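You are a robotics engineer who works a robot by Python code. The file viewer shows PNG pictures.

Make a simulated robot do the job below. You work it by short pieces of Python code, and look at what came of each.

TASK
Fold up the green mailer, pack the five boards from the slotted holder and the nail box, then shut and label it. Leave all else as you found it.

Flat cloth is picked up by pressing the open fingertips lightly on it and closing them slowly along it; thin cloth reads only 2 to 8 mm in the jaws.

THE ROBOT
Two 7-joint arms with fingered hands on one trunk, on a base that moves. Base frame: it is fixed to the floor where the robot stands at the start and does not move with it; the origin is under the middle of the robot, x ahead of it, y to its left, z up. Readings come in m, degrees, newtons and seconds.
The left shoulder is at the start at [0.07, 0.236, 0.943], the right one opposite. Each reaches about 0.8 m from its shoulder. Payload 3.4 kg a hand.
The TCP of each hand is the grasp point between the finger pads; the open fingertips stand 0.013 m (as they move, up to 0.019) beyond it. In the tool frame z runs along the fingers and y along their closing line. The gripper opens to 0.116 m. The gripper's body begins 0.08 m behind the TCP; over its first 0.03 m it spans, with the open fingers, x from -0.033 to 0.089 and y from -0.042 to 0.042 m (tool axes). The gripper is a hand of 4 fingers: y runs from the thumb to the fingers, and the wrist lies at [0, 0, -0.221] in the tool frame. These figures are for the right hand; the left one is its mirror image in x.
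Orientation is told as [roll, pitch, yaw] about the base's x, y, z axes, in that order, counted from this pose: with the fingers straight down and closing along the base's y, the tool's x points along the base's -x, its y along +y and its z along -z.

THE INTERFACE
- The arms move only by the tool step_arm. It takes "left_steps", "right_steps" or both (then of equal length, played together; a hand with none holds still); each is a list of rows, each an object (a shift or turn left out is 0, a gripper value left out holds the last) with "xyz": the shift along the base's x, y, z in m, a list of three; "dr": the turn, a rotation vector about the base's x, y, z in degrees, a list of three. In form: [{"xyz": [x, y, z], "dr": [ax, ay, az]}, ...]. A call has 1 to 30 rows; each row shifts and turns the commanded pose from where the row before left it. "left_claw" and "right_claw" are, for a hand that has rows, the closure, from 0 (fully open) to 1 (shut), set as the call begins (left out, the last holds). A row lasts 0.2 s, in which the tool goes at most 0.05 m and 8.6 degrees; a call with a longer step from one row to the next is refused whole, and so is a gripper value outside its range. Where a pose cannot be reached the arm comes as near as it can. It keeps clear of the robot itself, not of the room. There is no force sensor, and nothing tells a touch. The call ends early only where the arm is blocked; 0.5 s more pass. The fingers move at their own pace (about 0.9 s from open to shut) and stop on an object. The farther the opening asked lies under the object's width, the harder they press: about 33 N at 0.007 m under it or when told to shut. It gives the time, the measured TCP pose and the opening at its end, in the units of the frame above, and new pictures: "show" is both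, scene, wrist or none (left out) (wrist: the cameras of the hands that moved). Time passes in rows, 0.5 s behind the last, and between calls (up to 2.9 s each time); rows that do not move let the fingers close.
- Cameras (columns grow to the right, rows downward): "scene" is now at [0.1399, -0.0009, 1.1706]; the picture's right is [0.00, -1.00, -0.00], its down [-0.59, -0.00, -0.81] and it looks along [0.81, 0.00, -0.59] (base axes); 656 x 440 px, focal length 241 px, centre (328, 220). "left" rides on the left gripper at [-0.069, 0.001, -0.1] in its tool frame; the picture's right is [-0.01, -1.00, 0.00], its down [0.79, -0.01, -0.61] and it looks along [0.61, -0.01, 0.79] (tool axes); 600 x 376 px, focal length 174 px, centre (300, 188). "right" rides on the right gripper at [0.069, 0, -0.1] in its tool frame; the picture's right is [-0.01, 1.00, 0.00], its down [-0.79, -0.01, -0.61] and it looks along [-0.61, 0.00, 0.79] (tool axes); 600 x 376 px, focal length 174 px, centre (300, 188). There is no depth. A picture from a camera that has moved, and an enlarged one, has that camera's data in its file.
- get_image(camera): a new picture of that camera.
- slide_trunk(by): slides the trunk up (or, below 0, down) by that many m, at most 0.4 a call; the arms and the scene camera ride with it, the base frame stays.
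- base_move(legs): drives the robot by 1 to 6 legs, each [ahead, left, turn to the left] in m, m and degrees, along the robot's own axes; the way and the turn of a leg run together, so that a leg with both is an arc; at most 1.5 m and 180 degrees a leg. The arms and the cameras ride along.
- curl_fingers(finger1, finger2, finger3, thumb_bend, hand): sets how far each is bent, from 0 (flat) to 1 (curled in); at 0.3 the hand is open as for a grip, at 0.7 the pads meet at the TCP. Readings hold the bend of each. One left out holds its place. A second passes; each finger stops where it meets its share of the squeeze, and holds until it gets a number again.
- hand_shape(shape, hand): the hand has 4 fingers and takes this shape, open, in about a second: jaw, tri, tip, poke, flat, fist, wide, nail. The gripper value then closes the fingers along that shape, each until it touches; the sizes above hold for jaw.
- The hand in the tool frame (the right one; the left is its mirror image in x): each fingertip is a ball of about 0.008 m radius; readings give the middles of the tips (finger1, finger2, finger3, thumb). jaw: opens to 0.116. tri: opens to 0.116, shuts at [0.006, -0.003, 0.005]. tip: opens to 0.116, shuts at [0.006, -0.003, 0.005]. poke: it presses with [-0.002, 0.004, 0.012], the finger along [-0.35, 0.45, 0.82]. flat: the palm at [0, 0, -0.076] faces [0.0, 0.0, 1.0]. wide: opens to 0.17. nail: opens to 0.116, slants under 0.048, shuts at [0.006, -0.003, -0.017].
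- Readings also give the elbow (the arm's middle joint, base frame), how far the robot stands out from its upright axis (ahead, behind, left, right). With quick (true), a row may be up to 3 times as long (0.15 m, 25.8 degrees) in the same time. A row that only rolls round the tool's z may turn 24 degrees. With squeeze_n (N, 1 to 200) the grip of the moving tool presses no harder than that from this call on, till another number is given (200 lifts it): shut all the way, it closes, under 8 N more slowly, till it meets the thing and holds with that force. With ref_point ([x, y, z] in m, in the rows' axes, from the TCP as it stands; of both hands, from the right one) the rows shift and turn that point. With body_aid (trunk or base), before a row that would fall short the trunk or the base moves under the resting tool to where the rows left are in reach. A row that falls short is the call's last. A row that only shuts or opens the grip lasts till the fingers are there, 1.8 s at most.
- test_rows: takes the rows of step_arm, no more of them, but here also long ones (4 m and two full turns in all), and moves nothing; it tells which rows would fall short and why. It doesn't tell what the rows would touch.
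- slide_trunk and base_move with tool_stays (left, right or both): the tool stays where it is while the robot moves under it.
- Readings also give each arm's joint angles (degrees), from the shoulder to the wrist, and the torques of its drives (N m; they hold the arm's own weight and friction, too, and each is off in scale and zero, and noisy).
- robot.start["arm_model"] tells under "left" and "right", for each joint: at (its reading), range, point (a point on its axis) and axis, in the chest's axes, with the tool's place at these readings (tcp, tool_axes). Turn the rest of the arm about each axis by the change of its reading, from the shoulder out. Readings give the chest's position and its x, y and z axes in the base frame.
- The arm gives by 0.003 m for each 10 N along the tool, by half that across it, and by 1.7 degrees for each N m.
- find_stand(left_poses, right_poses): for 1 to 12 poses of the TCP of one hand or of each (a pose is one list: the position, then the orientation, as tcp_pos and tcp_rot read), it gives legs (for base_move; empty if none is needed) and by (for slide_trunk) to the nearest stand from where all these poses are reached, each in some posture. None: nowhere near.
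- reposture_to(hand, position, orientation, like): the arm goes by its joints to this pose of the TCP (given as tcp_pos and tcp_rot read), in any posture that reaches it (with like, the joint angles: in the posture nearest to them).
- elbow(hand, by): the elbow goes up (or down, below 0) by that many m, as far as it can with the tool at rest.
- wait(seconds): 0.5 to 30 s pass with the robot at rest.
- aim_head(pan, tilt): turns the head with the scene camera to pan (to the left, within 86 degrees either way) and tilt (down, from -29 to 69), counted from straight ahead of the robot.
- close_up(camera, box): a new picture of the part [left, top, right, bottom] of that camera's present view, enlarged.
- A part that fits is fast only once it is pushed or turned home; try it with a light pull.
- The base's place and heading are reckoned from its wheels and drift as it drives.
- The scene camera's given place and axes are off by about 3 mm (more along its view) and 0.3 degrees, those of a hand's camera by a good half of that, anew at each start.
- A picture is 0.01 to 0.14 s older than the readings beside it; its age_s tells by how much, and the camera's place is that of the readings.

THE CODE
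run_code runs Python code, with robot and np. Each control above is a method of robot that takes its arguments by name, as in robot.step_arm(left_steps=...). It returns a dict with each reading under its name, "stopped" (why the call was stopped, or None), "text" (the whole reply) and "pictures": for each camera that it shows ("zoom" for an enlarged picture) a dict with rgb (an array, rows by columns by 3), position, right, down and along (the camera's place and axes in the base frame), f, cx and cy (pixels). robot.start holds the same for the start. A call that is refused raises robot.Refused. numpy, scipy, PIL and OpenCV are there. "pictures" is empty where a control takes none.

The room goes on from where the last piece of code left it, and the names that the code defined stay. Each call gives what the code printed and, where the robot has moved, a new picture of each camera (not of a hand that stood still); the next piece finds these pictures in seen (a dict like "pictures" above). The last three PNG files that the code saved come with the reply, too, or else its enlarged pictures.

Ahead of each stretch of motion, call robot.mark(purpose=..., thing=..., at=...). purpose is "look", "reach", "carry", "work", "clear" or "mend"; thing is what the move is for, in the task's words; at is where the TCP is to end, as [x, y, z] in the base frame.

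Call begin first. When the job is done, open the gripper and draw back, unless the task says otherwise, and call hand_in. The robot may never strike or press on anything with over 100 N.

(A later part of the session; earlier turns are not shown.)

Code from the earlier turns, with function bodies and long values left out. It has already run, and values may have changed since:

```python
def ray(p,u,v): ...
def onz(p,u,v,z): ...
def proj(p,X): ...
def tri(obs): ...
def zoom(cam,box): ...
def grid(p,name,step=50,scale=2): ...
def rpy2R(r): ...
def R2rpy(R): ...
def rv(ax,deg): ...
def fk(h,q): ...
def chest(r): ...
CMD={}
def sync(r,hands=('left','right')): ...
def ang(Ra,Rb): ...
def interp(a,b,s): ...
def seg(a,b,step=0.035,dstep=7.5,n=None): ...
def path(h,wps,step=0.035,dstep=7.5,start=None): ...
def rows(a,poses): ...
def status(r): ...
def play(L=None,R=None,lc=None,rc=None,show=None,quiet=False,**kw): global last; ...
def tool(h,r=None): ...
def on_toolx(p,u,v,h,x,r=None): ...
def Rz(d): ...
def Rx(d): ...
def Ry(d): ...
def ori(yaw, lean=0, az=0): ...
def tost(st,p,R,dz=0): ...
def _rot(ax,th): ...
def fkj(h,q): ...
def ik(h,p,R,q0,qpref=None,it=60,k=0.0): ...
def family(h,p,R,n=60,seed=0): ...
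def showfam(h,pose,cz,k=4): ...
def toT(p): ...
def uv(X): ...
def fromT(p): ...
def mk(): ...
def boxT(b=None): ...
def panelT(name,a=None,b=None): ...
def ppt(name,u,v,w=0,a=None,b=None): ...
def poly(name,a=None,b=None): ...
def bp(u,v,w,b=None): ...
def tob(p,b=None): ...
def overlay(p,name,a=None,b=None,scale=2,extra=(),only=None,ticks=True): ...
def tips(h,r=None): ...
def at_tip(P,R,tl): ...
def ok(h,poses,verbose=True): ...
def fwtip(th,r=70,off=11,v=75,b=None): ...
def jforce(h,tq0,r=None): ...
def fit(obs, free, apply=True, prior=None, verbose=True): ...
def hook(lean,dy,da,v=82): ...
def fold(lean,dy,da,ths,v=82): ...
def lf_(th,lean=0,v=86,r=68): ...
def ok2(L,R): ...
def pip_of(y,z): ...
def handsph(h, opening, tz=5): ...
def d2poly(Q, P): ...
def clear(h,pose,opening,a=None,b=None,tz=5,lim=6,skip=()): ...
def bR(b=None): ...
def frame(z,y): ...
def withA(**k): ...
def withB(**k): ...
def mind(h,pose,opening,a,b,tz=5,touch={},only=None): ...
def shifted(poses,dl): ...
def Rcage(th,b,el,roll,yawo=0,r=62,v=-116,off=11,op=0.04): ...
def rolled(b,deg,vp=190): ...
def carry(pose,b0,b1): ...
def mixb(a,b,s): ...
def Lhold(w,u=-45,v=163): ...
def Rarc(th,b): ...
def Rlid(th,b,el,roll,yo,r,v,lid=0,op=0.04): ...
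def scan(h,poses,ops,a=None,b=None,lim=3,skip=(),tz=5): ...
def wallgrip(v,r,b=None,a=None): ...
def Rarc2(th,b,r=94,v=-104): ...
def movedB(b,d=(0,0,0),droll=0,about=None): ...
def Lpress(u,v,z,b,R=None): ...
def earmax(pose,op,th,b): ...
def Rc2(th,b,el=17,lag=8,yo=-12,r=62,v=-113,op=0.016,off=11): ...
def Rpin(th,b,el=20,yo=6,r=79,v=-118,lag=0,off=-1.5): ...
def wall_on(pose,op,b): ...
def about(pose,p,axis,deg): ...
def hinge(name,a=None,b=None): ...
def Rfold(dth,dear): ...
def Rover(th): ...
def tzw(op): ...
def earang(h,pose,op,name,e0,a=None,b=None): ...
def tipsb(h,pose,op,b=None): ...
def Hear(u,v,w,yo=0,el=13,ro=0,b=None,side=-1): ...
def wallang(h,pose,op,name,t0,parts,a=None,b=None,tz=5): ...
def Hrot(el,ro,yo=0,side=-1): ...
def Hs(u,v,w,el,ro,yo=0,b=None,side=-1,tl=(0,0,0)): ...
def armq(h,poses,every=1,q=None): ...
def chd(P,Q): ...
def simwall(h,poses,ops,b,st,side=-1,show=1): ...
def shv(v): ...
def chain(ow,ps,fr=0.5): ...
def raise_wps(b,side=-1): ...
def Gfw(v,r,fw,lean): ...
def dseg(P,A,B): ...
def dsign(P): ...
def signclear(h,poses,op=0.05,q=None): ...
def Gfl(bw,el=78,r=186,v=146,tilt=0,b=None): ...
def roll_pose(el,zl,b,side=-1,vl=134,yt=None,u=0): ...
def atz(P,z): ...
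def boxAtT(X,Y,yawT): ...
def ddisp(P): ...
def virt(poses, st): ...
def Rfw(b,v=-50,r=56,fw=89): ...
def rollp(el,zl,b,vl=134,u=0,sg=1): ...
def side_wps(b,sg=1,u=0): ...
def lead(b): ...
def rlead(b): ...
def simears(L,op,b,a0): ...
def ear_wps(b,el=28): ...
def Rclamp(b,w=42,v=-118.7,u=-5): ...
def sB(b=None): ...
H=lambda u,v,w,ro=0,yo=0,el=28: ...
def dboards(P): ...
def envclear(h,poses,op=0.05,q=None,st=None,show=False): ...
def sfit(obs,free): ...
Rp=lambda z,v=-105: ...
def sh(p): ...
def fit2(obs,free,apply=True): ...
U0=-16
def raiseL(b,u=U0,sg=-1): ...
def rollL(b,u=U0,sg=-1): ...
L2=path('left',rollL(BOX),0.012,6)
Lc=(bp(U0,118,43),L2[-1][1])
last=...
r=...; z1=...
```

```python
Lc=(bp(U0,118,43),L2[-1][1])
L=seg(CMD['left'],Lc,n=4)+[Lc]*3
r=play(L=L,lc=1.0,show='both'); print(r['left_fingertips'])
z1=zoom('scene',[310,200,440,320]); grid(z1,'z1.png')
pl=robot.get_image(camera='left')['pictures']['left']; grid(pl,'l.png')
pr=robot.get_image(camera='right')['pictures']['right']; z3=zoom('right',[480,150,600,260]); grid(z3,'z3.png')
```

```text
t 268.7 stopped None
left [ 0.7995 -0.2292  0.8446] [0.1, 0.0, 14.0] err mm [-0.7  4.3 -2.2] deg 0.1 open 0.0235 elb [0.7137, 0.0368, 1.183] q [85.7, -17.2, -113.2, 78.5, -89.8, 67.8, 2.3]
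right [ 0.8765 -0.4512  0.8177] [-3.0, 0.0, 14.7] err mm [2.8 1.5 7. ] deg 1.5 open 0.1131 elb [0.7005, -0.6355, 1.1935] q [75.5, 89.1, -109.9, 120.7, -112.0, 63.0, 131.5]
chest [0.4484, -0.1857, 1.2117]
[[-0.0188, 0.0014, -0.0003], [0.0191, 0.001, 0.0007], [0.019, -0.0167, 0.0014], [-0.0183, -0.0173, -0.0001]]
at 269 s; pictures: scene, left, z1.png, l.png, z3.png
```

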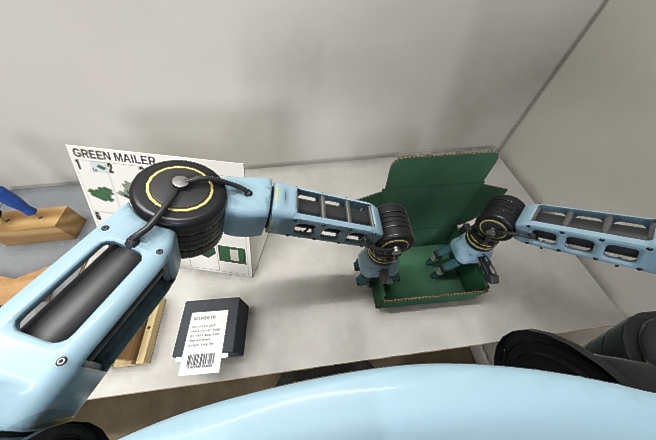

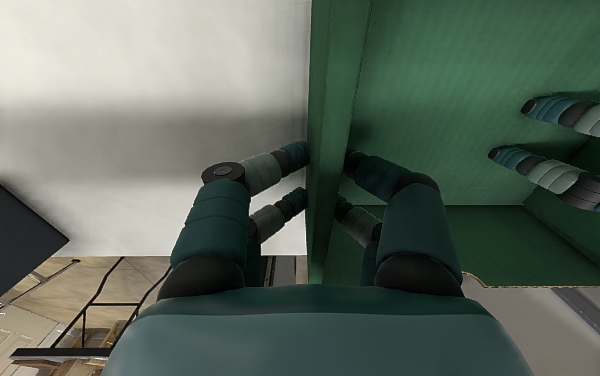

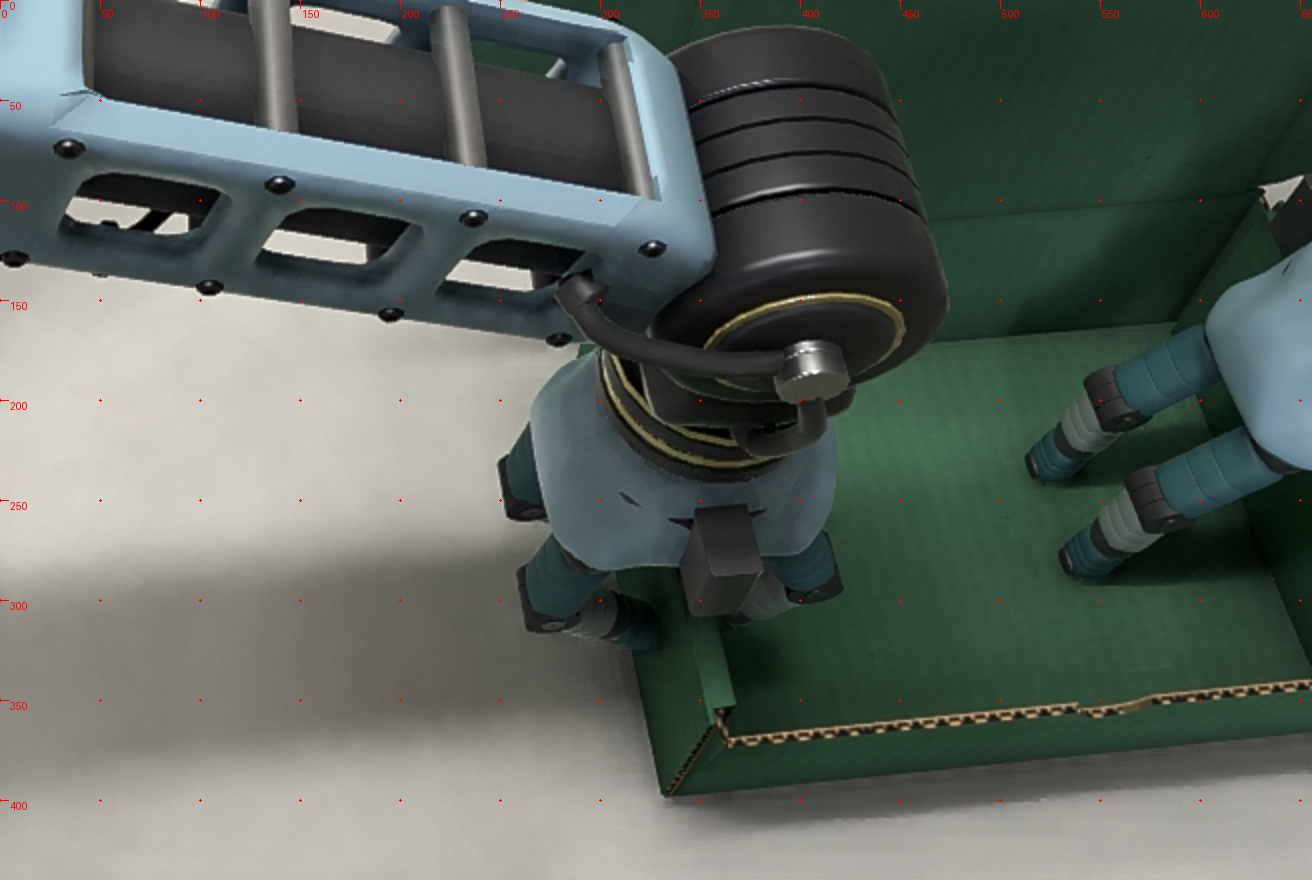

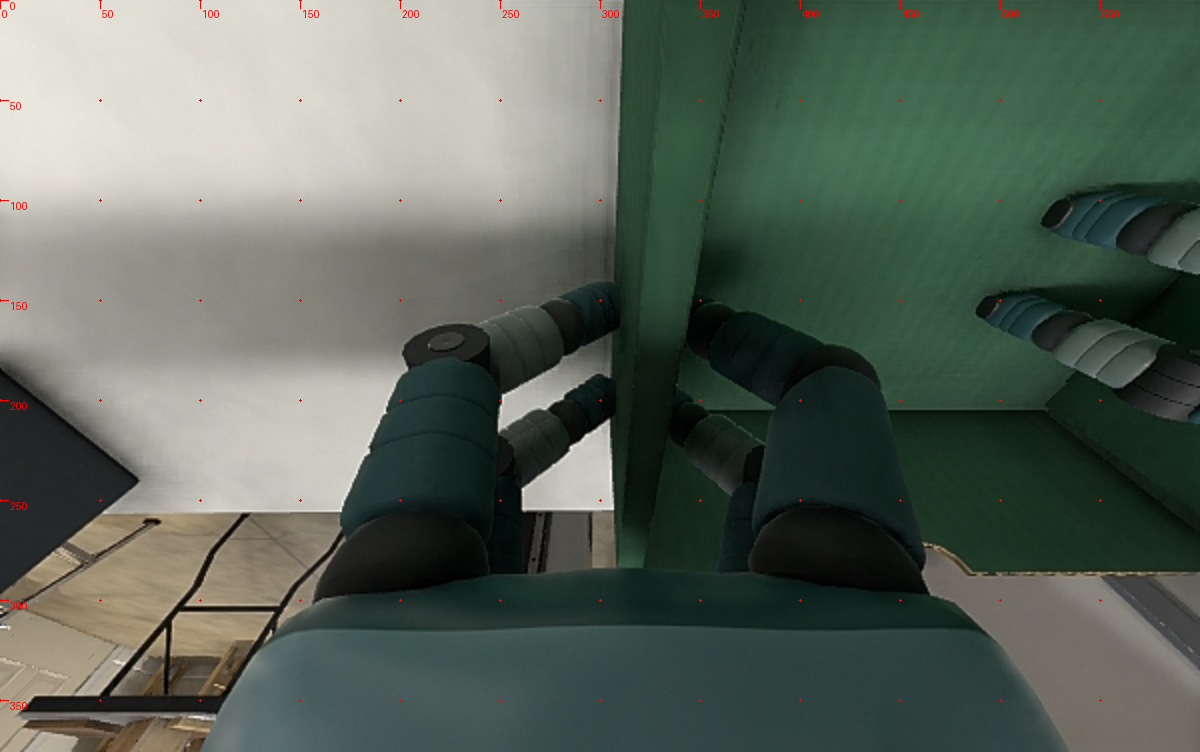

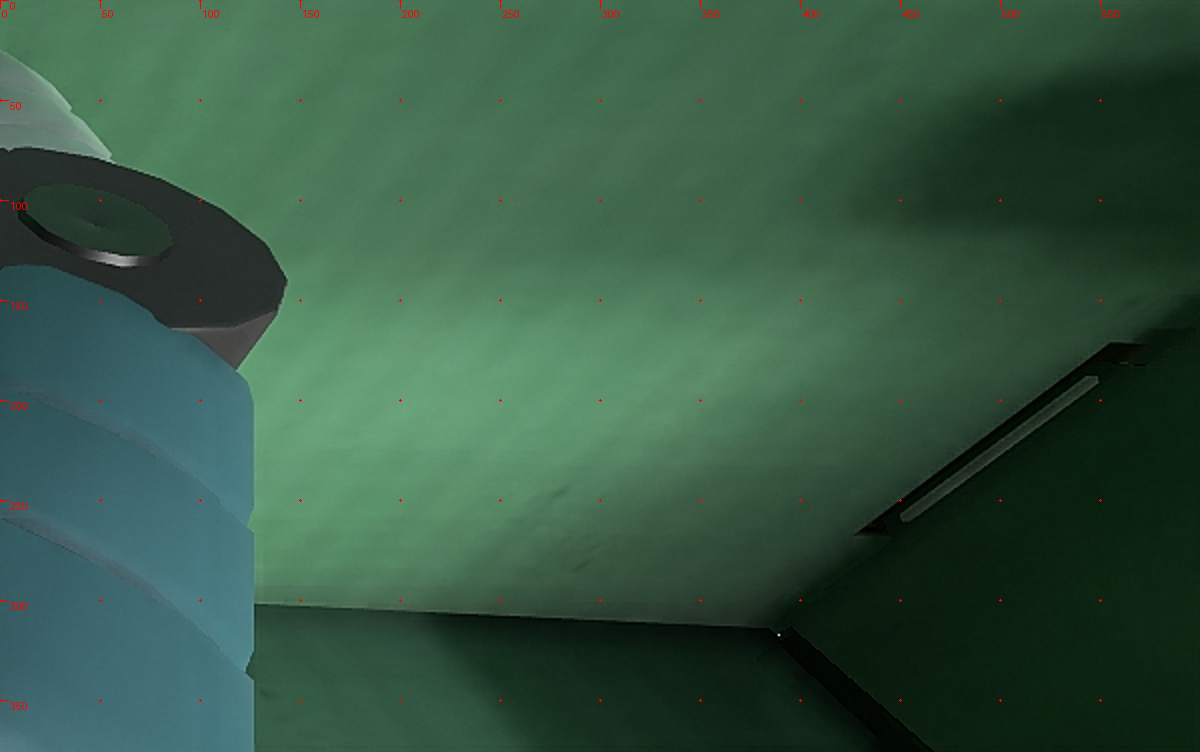

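```python
z3=zoom('right',[555,180,600,225]); im=np.clip((z3['rgb']/255.)**0.5*255,0,255).astype(np.uint8); q=dict(z3); q['rgb']=im
overlay(q,'z3.png',only=[],extra=[bp(u,v,0) for u in (25,58) for v in (112.7,117.3)])
z4=zoom('left',[280,200,380,300]); q=dict(z4); q['rgb']=np.clip((z4['rgb']/255.)**0.6*255,0,255).astype(np.uint8); grid(q,'z4.png')
print(tob(tool('left')[0]),tob(CMD['left'][0]))
```

```text
[-15.7 122.3  40.8] [-16. 118.  43.]
at 269 s; pictures: z3.png, z4.png
```

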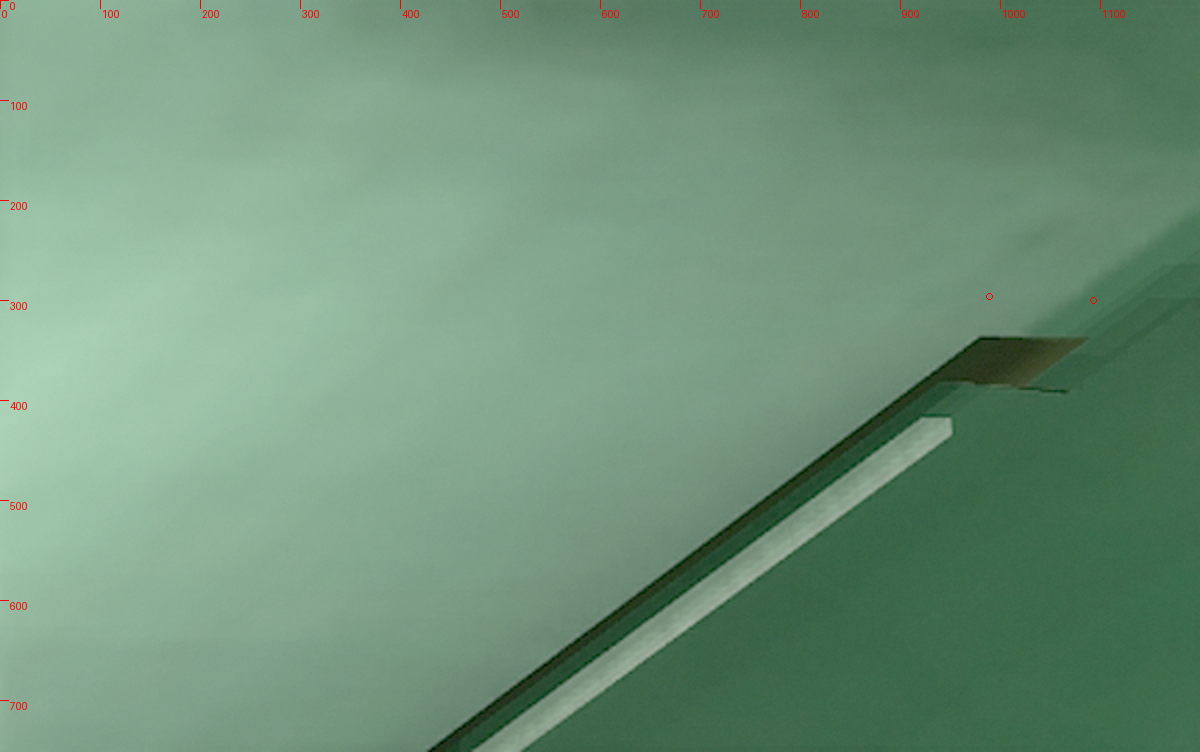

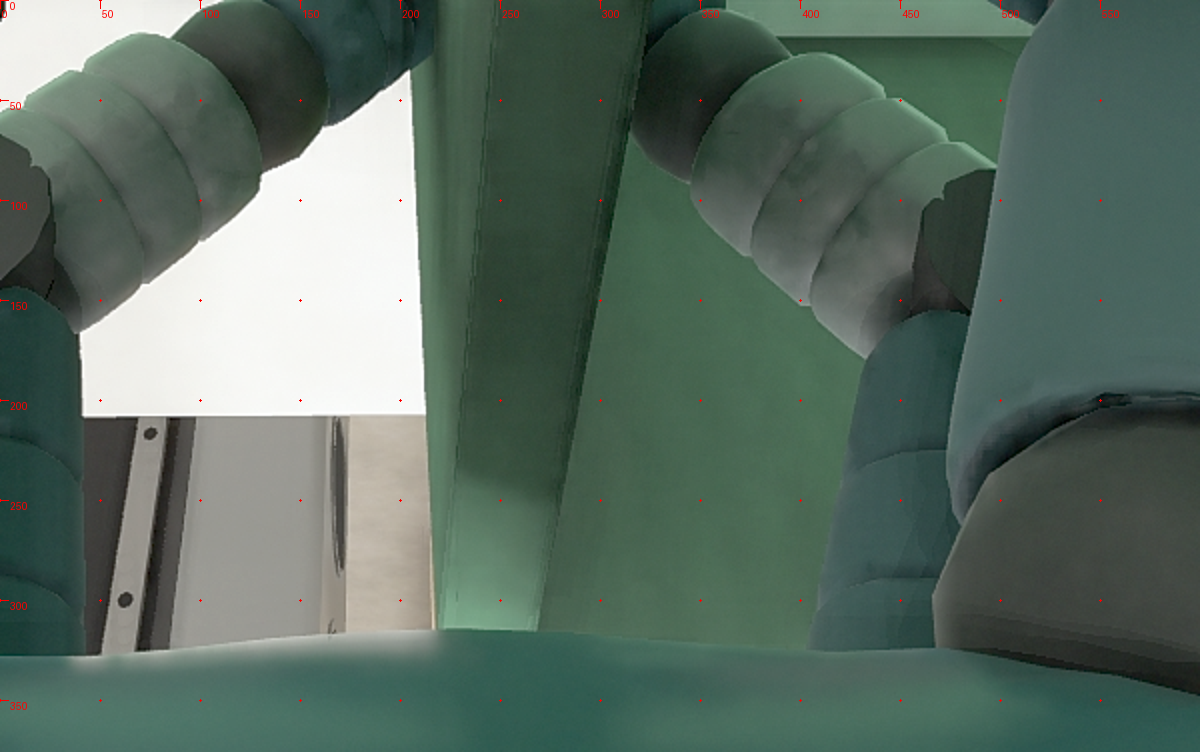

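```python
tql=last['left_joint torques']
Ld=[(bp(U0,121,39),Lc[1]),(bp(U0,123,35),Lc[1]),(bp(U0,123,32),Lc[1]),(bp(U0,123,32),Lc[1])]
r=play(L=Ld); print(r['left_fingertips'],jforce('left',tql),tob(tool('left')[0]))
z3=zoom('right',[540,180,600,240]); q=dict(z3); q['rgb']=np.clip((z3['rgb']/255.)**0.5*255,0,255).astype(np.uint8); grid(q,'z3.png')
z1=zoom('scene',[340,240,420,320]); grid(z1,'z1.png')
```

```text
t 270.2 stopped None
left [ 0.7975 -0.2294  0.8428] [-0.7, 0.1, 14.1] err mm [-1.5 -0.8  7. ] deg 0.7 open 0.0208 elb [0.7135, 0.0457, 1.1804] q [85.5, -16.3, -113.4, 79.3, -90.3, 66.9, 2.3]
right [ 0.8763 -0.4531  0.8182] [-2.8, -0.4, 14.4] err mm [ 2.6 -0.4  7.5] deg 1.8 open 0.1139 elb [0.6976, -0.64, 1.1952] q [75.4, 89.1, -110.0, 120.6, -112.3, 62.7, 132.0]
chest [0.4468, -0.187, 1.2122]
[[-0.0189, -0.0018, 0.0021], [0.0194, -0.0012, 0.0023], [0.0181, -0.0193, 0.0019], [-0.0198, -0.019, 0.0005]] [ -2.3579   5.2637 -25.2045] [-17.7 122.6  39. ]
at 270 s; pictures: scene, z3.png, z1.png
```

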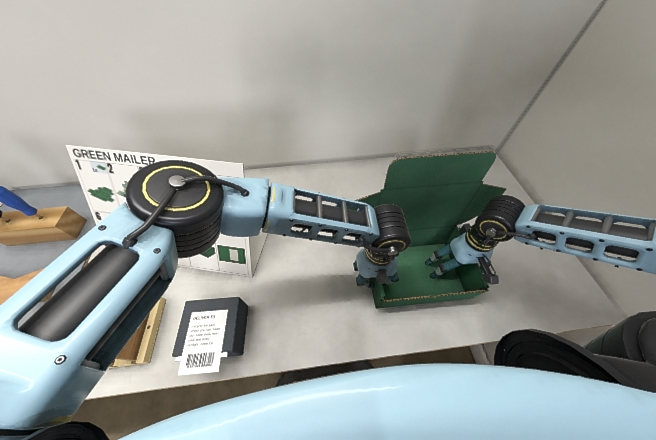

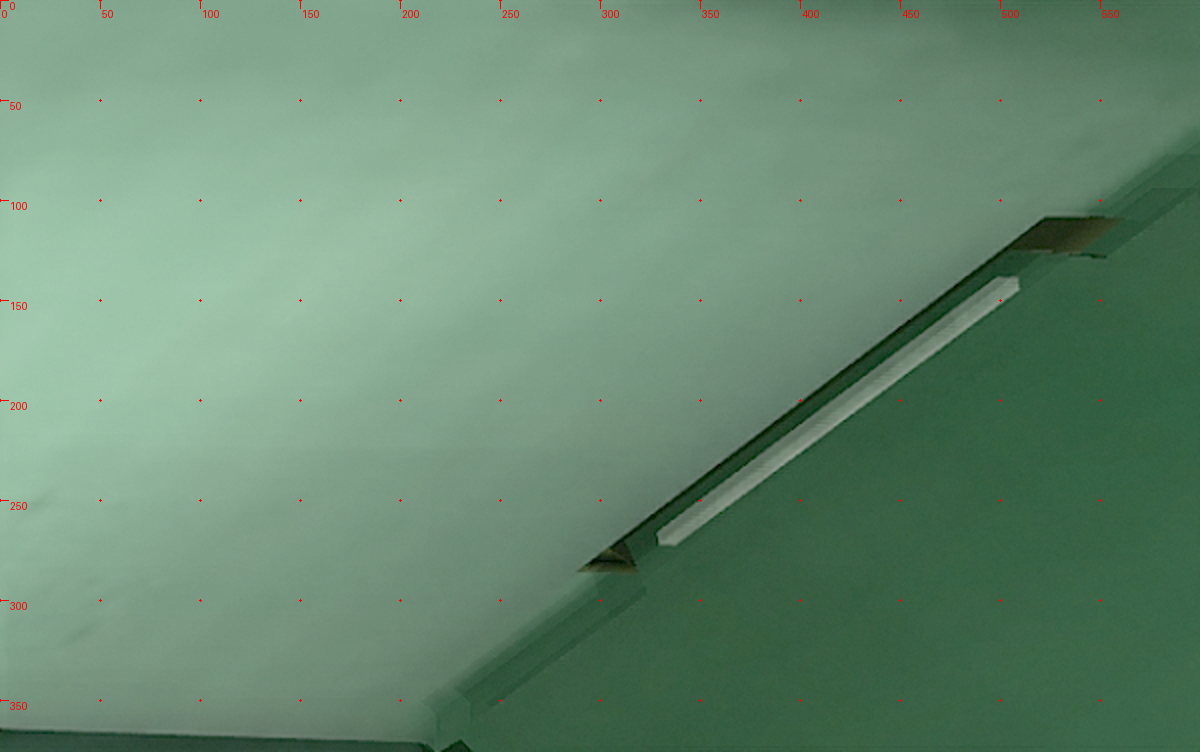

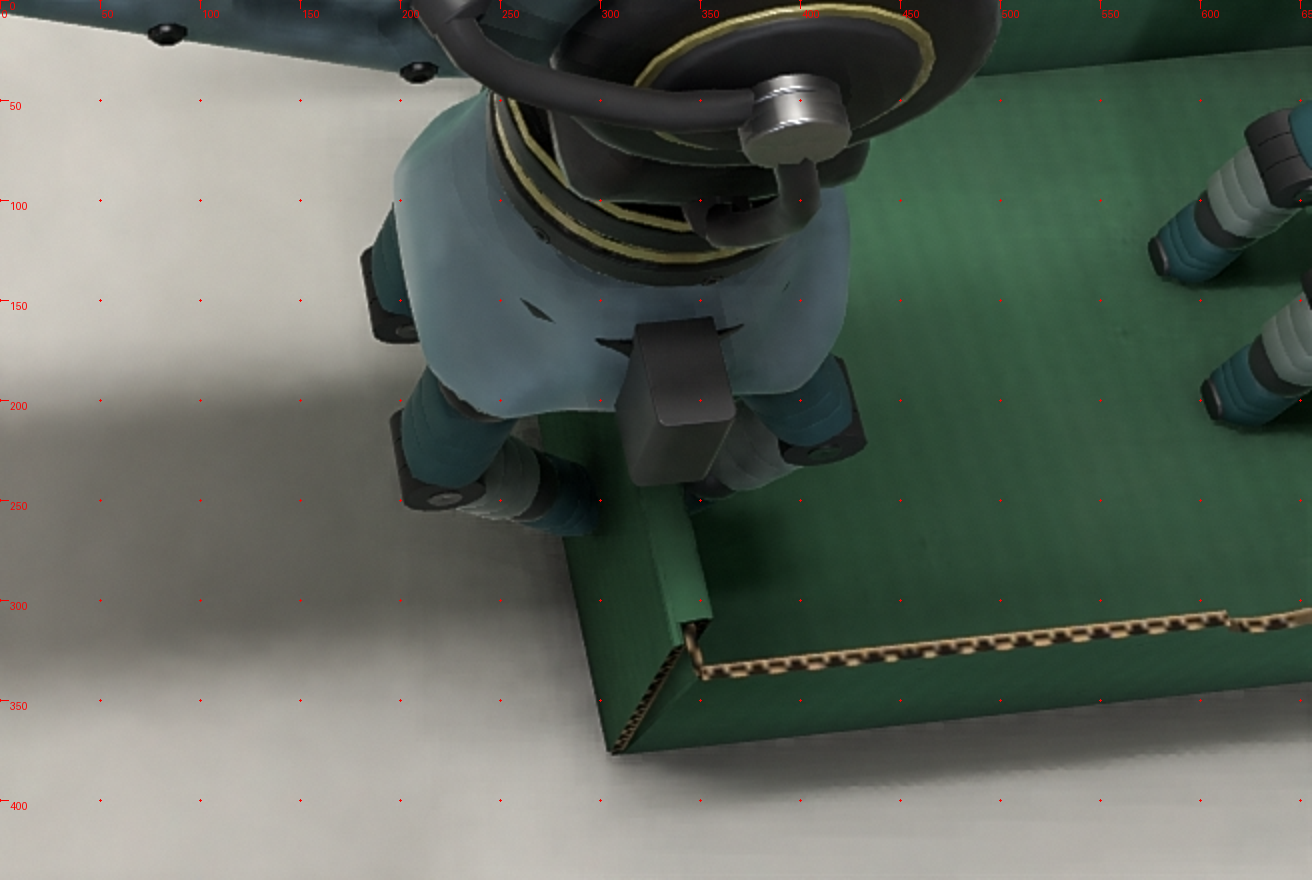

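```python
Ld=[(bp(U0,119,32),Lc[1]),(bp(U0,115.5,31),Lc[1]),(bp(U0,115,30),Lc[1]),(bp(U0,115,30),Lc[1])]
r=play(L=Ld,lc=1-0.017/0.116,show='wrist'); print(r['left_fingertips'],tob(tool('left')[0]))
z3=zoom('right',[540,180,600,240]); q=dict(z3); q['rgb']=np.clip((z3['rgb']/255.)**0.5*255,0,255).astype(np.uint8); grid(q,'z3.png')
z1=zoom('scene',[340,240,420,320]); grid(z1,'z1.png'); grid(r['pictures']['left'],'l.png')
```

```text
t 271.6 stopped None
left [ 0.799  -0.2312  0.8435] [-0.3, -0.2, 14.0] err mm [-1.9  5.2  9.7] deg 0.4 open 0.02 elb [0.7121, 0.0382, 1.1794] q [85.1, -17.6, -113.4, 77.5, -90.0, 67.5, 1.8]
right [ 0.8746 -0.4502  0.8169] [-3.4, -0.2, 14.5] err mm [0.9 2.5 6.2] deg 1.1 open 0.1141 elb [0.7001, -0.6419, 1.1938] q [75.3, 88.7, -110.0, 120.4, -112.4, 62.9, 132.0]
chest [0.4458, -0.1833, 1.2119]
[[-0.0193, 0.0006, 0.0014], [0.0185, 0.001, 0.0016], [0.0181, -0.0193, 0.0019], [-0.0185, -0.0191, 0.0025]] [-16.6 120.5  39.7]
at 272 s; pictures: scene, z3.png, z1.png, l.png
```

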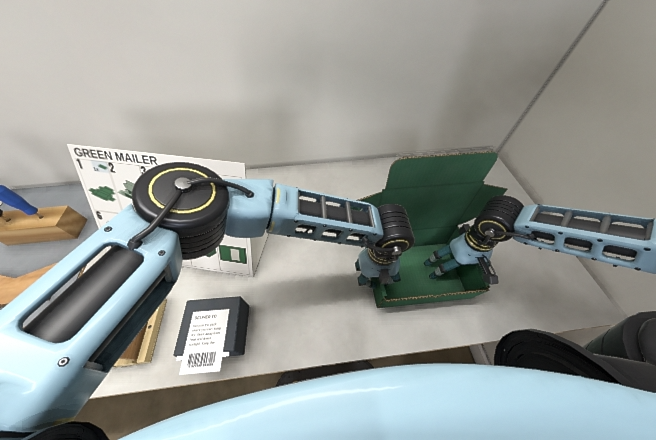

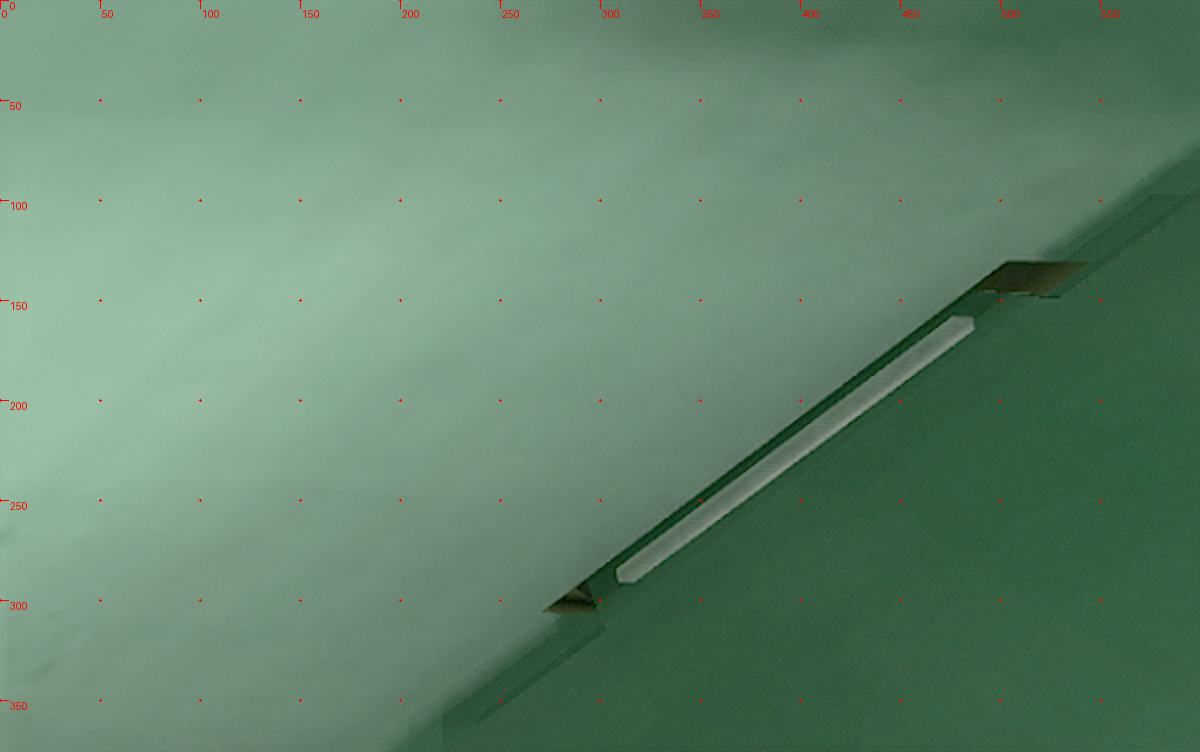

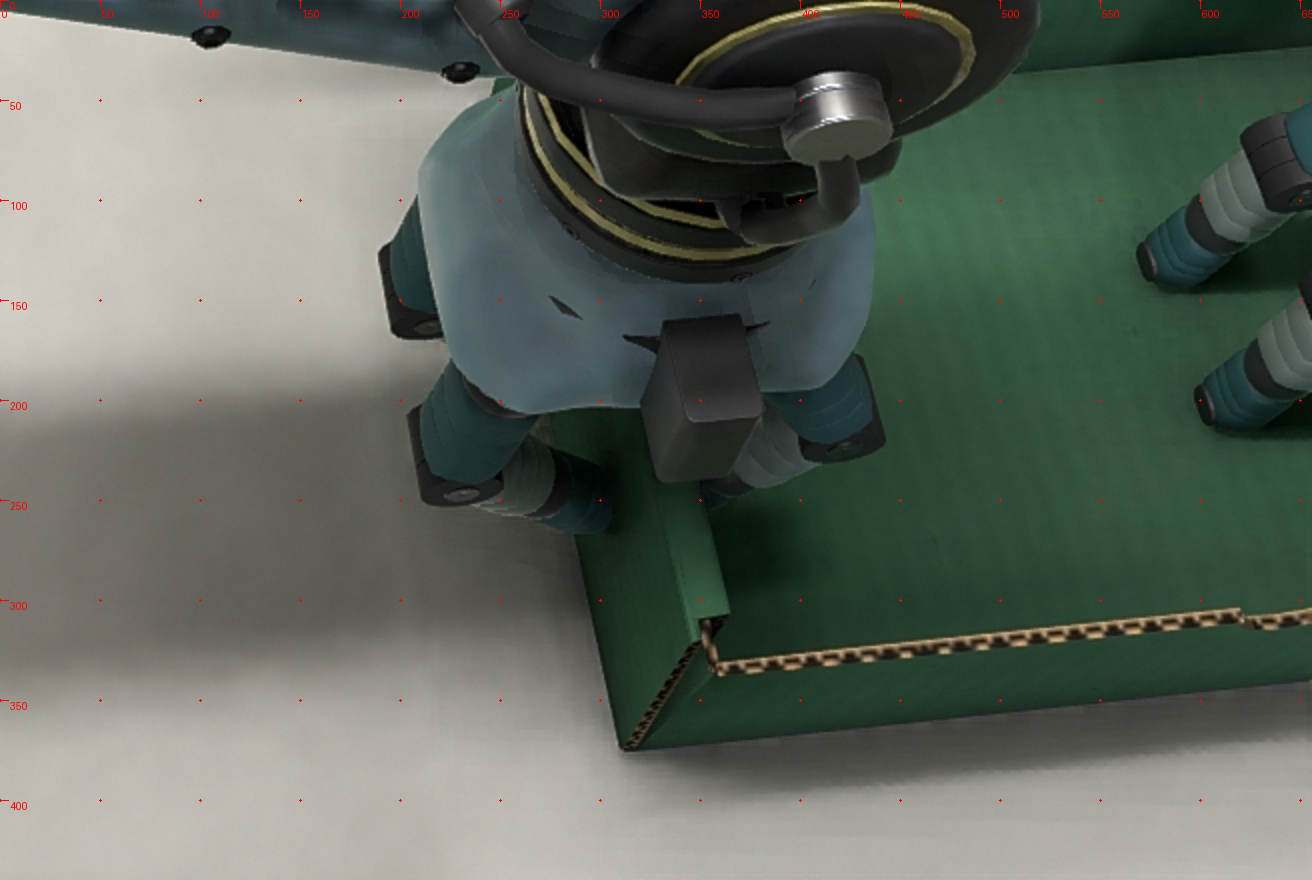

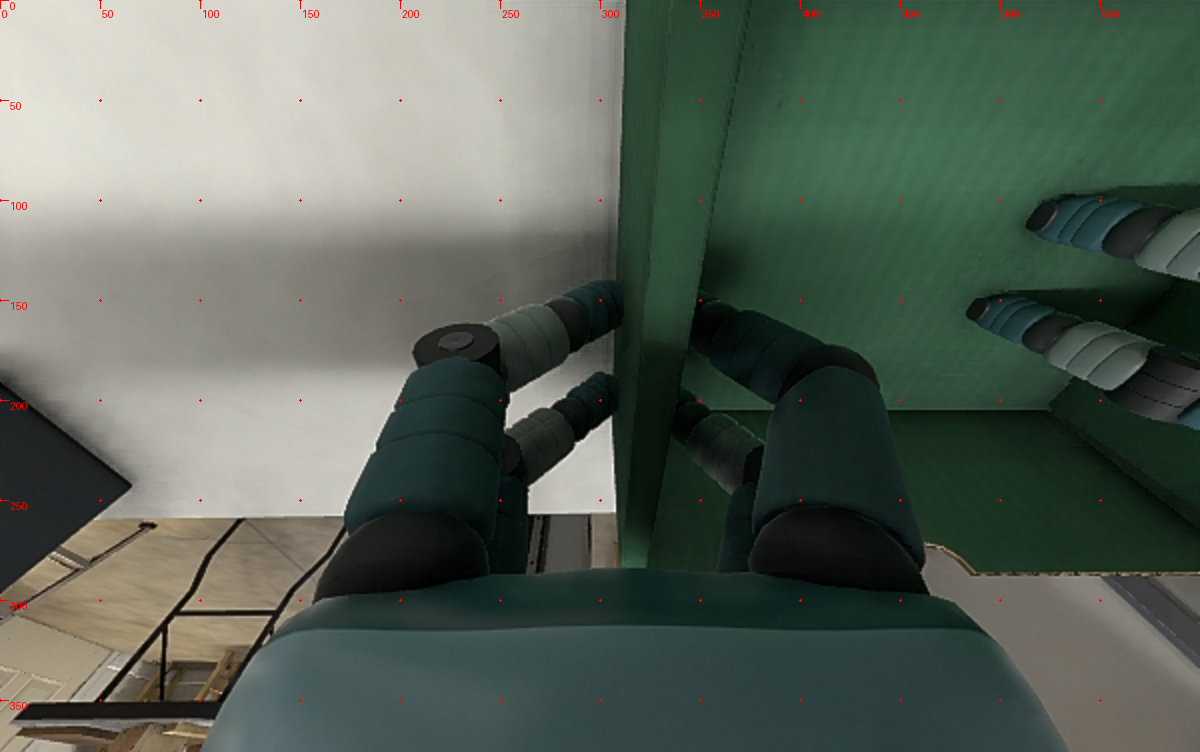

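```python
Ld=[(bp(U0,120,35),Lc[1]),(bp(U0,120,37),Lc[1]),(bp(U0,117,37),Lc[1]),(bp(U0,115,37),Lc[1])]
r=play(L=Ld,lc=1-0.04/0.116,show='wrist'); print(r['left_fingertips'],tob(tool('left')[0]))
z3=zoom('right',[540,180,600,240]); q=dict(z3); q['rgb']=np.clip((z3['rgb']/255.)**0.5*255,0,255).astype(np.uint8); grid(q,'z3.png')
z1=zoom('scene',[340,240,420,320]); grid(z1,'z1.png'); grid(r['pictures']['left'],'l.png')
```

```text
t 273.8 stopped None
left [ 0.7993 -0.2362  0.8397] [-0.2, 0.0, 13.9] err mm [-1.6  0.2 -1.1] deg 0.2 open 0.0404 elb [0.7117, 0.0324, 1.1786] q [84.7, -18.3, -113.6, 76.7, -90.1, 67.4, 1.7]
right [ 0.8745 -0.4504  0.8169] [-2.9, -0.2, 14.8] err mm [0.8 2.3 6.2] deg 1.7 open 0.1142 elb [0.6991, -0.6405, 1.1961] q [75.3, 89.0, -110.0, 120.9, -112.5, 62.7, 132.0]
chest [0.4496, -0.1866, 1.212]
[[-0.019, 0.0281, 0.0042], [0.0194, 0.0278, 0.0042], [0.0188, -0.028, 0.0048], [-0.0191, -0.0283, 0.005]] [-17.6 115.6  35.9]
at 274 s; pictures: scene, left, z3.png, z1.png, l.png
```

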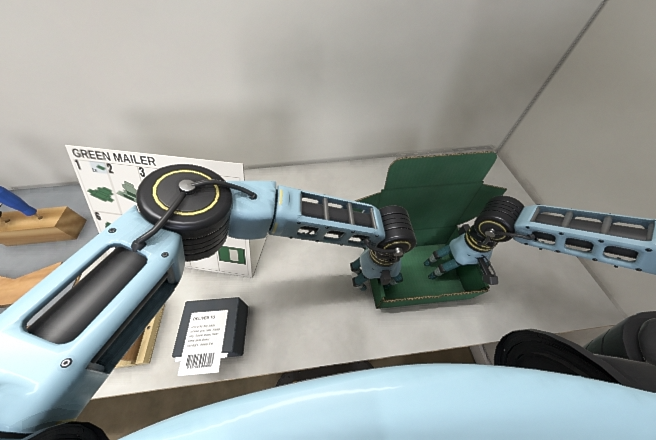

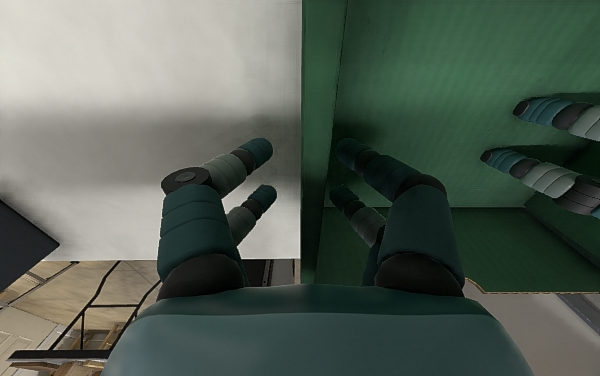

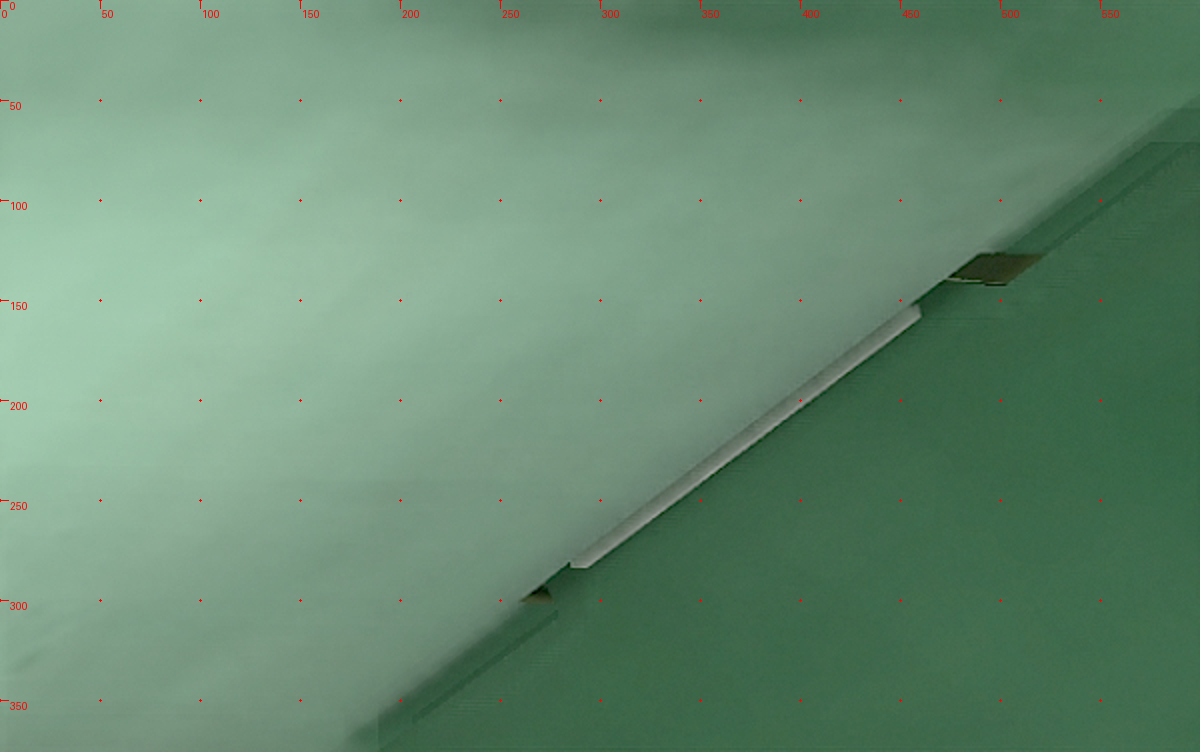

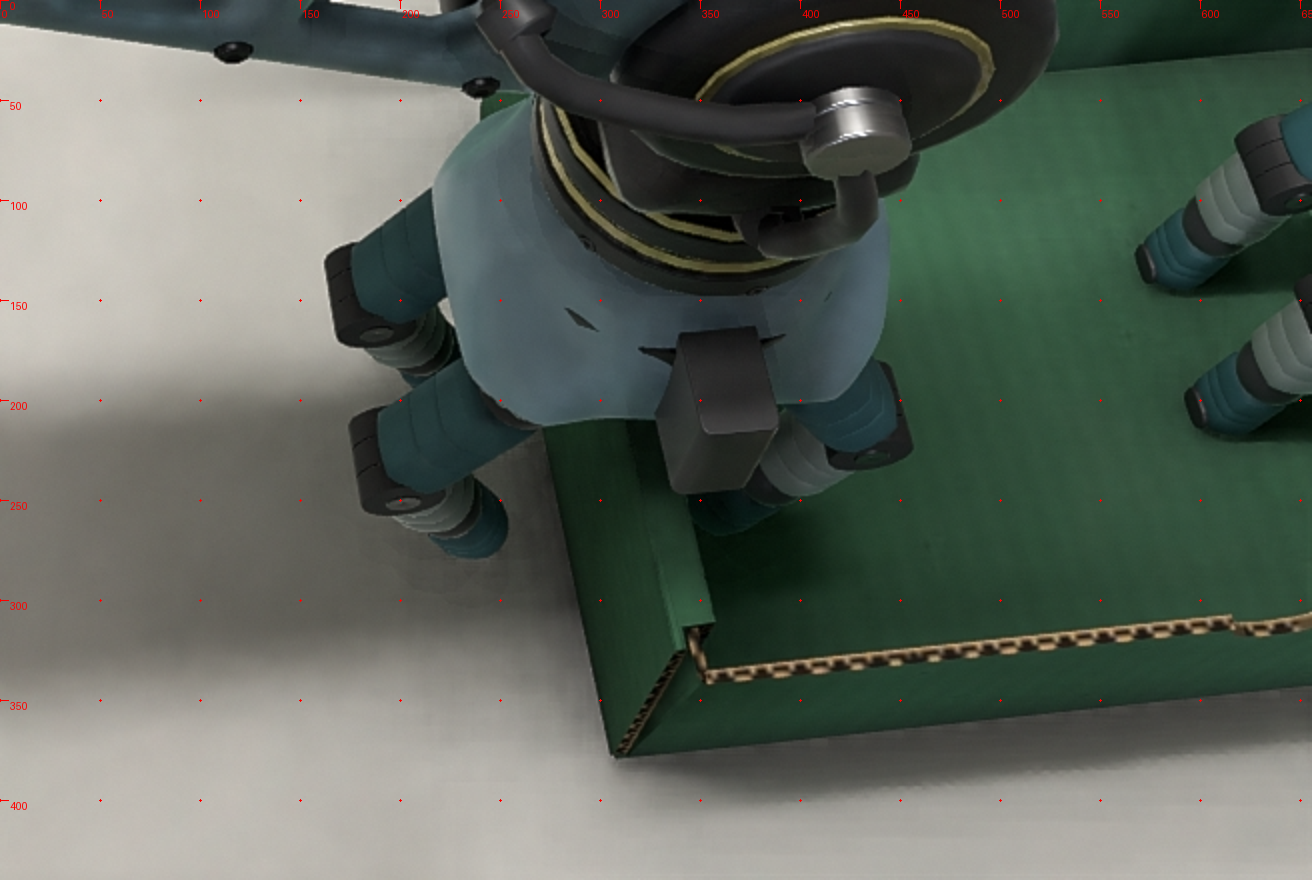

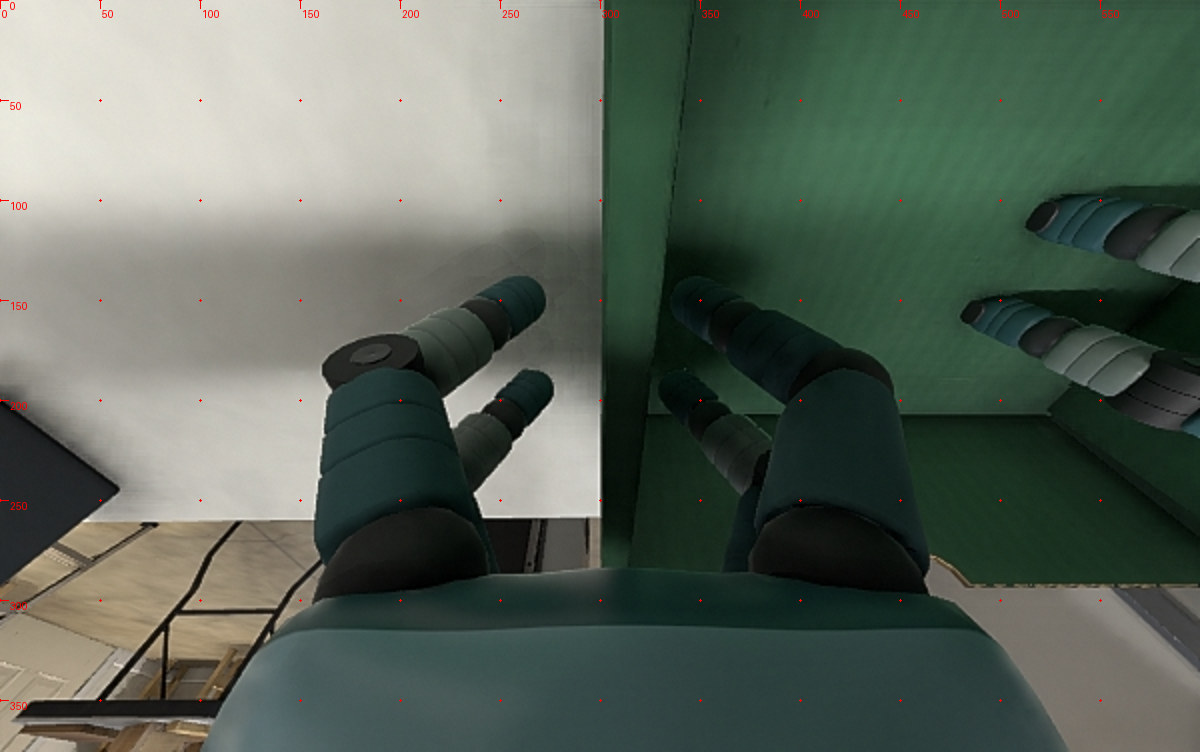

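```python
Lp=lambda z,v=113.5: (np.r_[bp(-14,v,0)[:2],z],Lc[1])
L=[Lp(0.826),Lp(0.815),Lp(0.808),Lp(0.804),Lp(0.801),Lp(0.7985),Lp(0.7985)]
if ok('left',L):
    robot.mark(purpose='work',thing='green mailer left side wall',at=[float(x) for x in L[-1][0]])
    r=robot.hand_shape(shape='wide',hand='left'); last=r; print(r['left_fingertips']); tql=r['left_joint torques']
    r=play(L=L,lc=0.0,show='wrist'); print(r['left_fingertips'],tob(tool('left')[0]),jforce('left',tql))
    z3=zoom('right',[540,180,600,240]); q=dict(z3); q['rgb']=np.clip((z3['rgb']/255.)**0.5*255,0,255).astype(np.uint8); grid(q,'z3.png')
    z1=zoom('scene',[340,240,420,320]); grid(z1,'z1.png'); grid(r['pictures']['left'],'l.png')
```

```text
[[-0.0189, 0.0914, -0.0121], [0.0191, 0.0929, -0.012], [0.0182, -0.0917, -0.0117], [-0.0196, -0.0928, -0.0135]]
t 276.7 stopped None
left [ 0.8027 -0.2387  0.8051] [-0.3, -0.1, 13.9] err mm [-0.5 -1.4  6.6] deg 0.3 open 0.1686 elb [0.7043, 0.0276, 1.1435] q [76.1, -18.8, -113.0, 70.8, -97.1, 68.2, -0.7]
right [ 0.8742 -0.4501  0.8169] [-2.8, -0.3, 14.7] err mm [0.5 2.6 6.2] deg 1.8 open 0.1138 elb [0.6994, -0.641, 1.1923] q [75.4, 88.9, -110.0, 120.8, -112.3, 62.7, 131.9]
chest [0.4487, -0.1848, 1.2112]
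[[-0.0195, 0.0943, -0.0131], [0.0186, 0.0937, -0.0142], [0.0195, -0.0935, -0.0132], [-0.0196, -0.0928, -0.0135]] [-14.9 112.3   1.3] [ -2.1073  -1.6944 -18.7879]
at 277 s; pictures: scene, left, z3.png, z1.png, l.png
```

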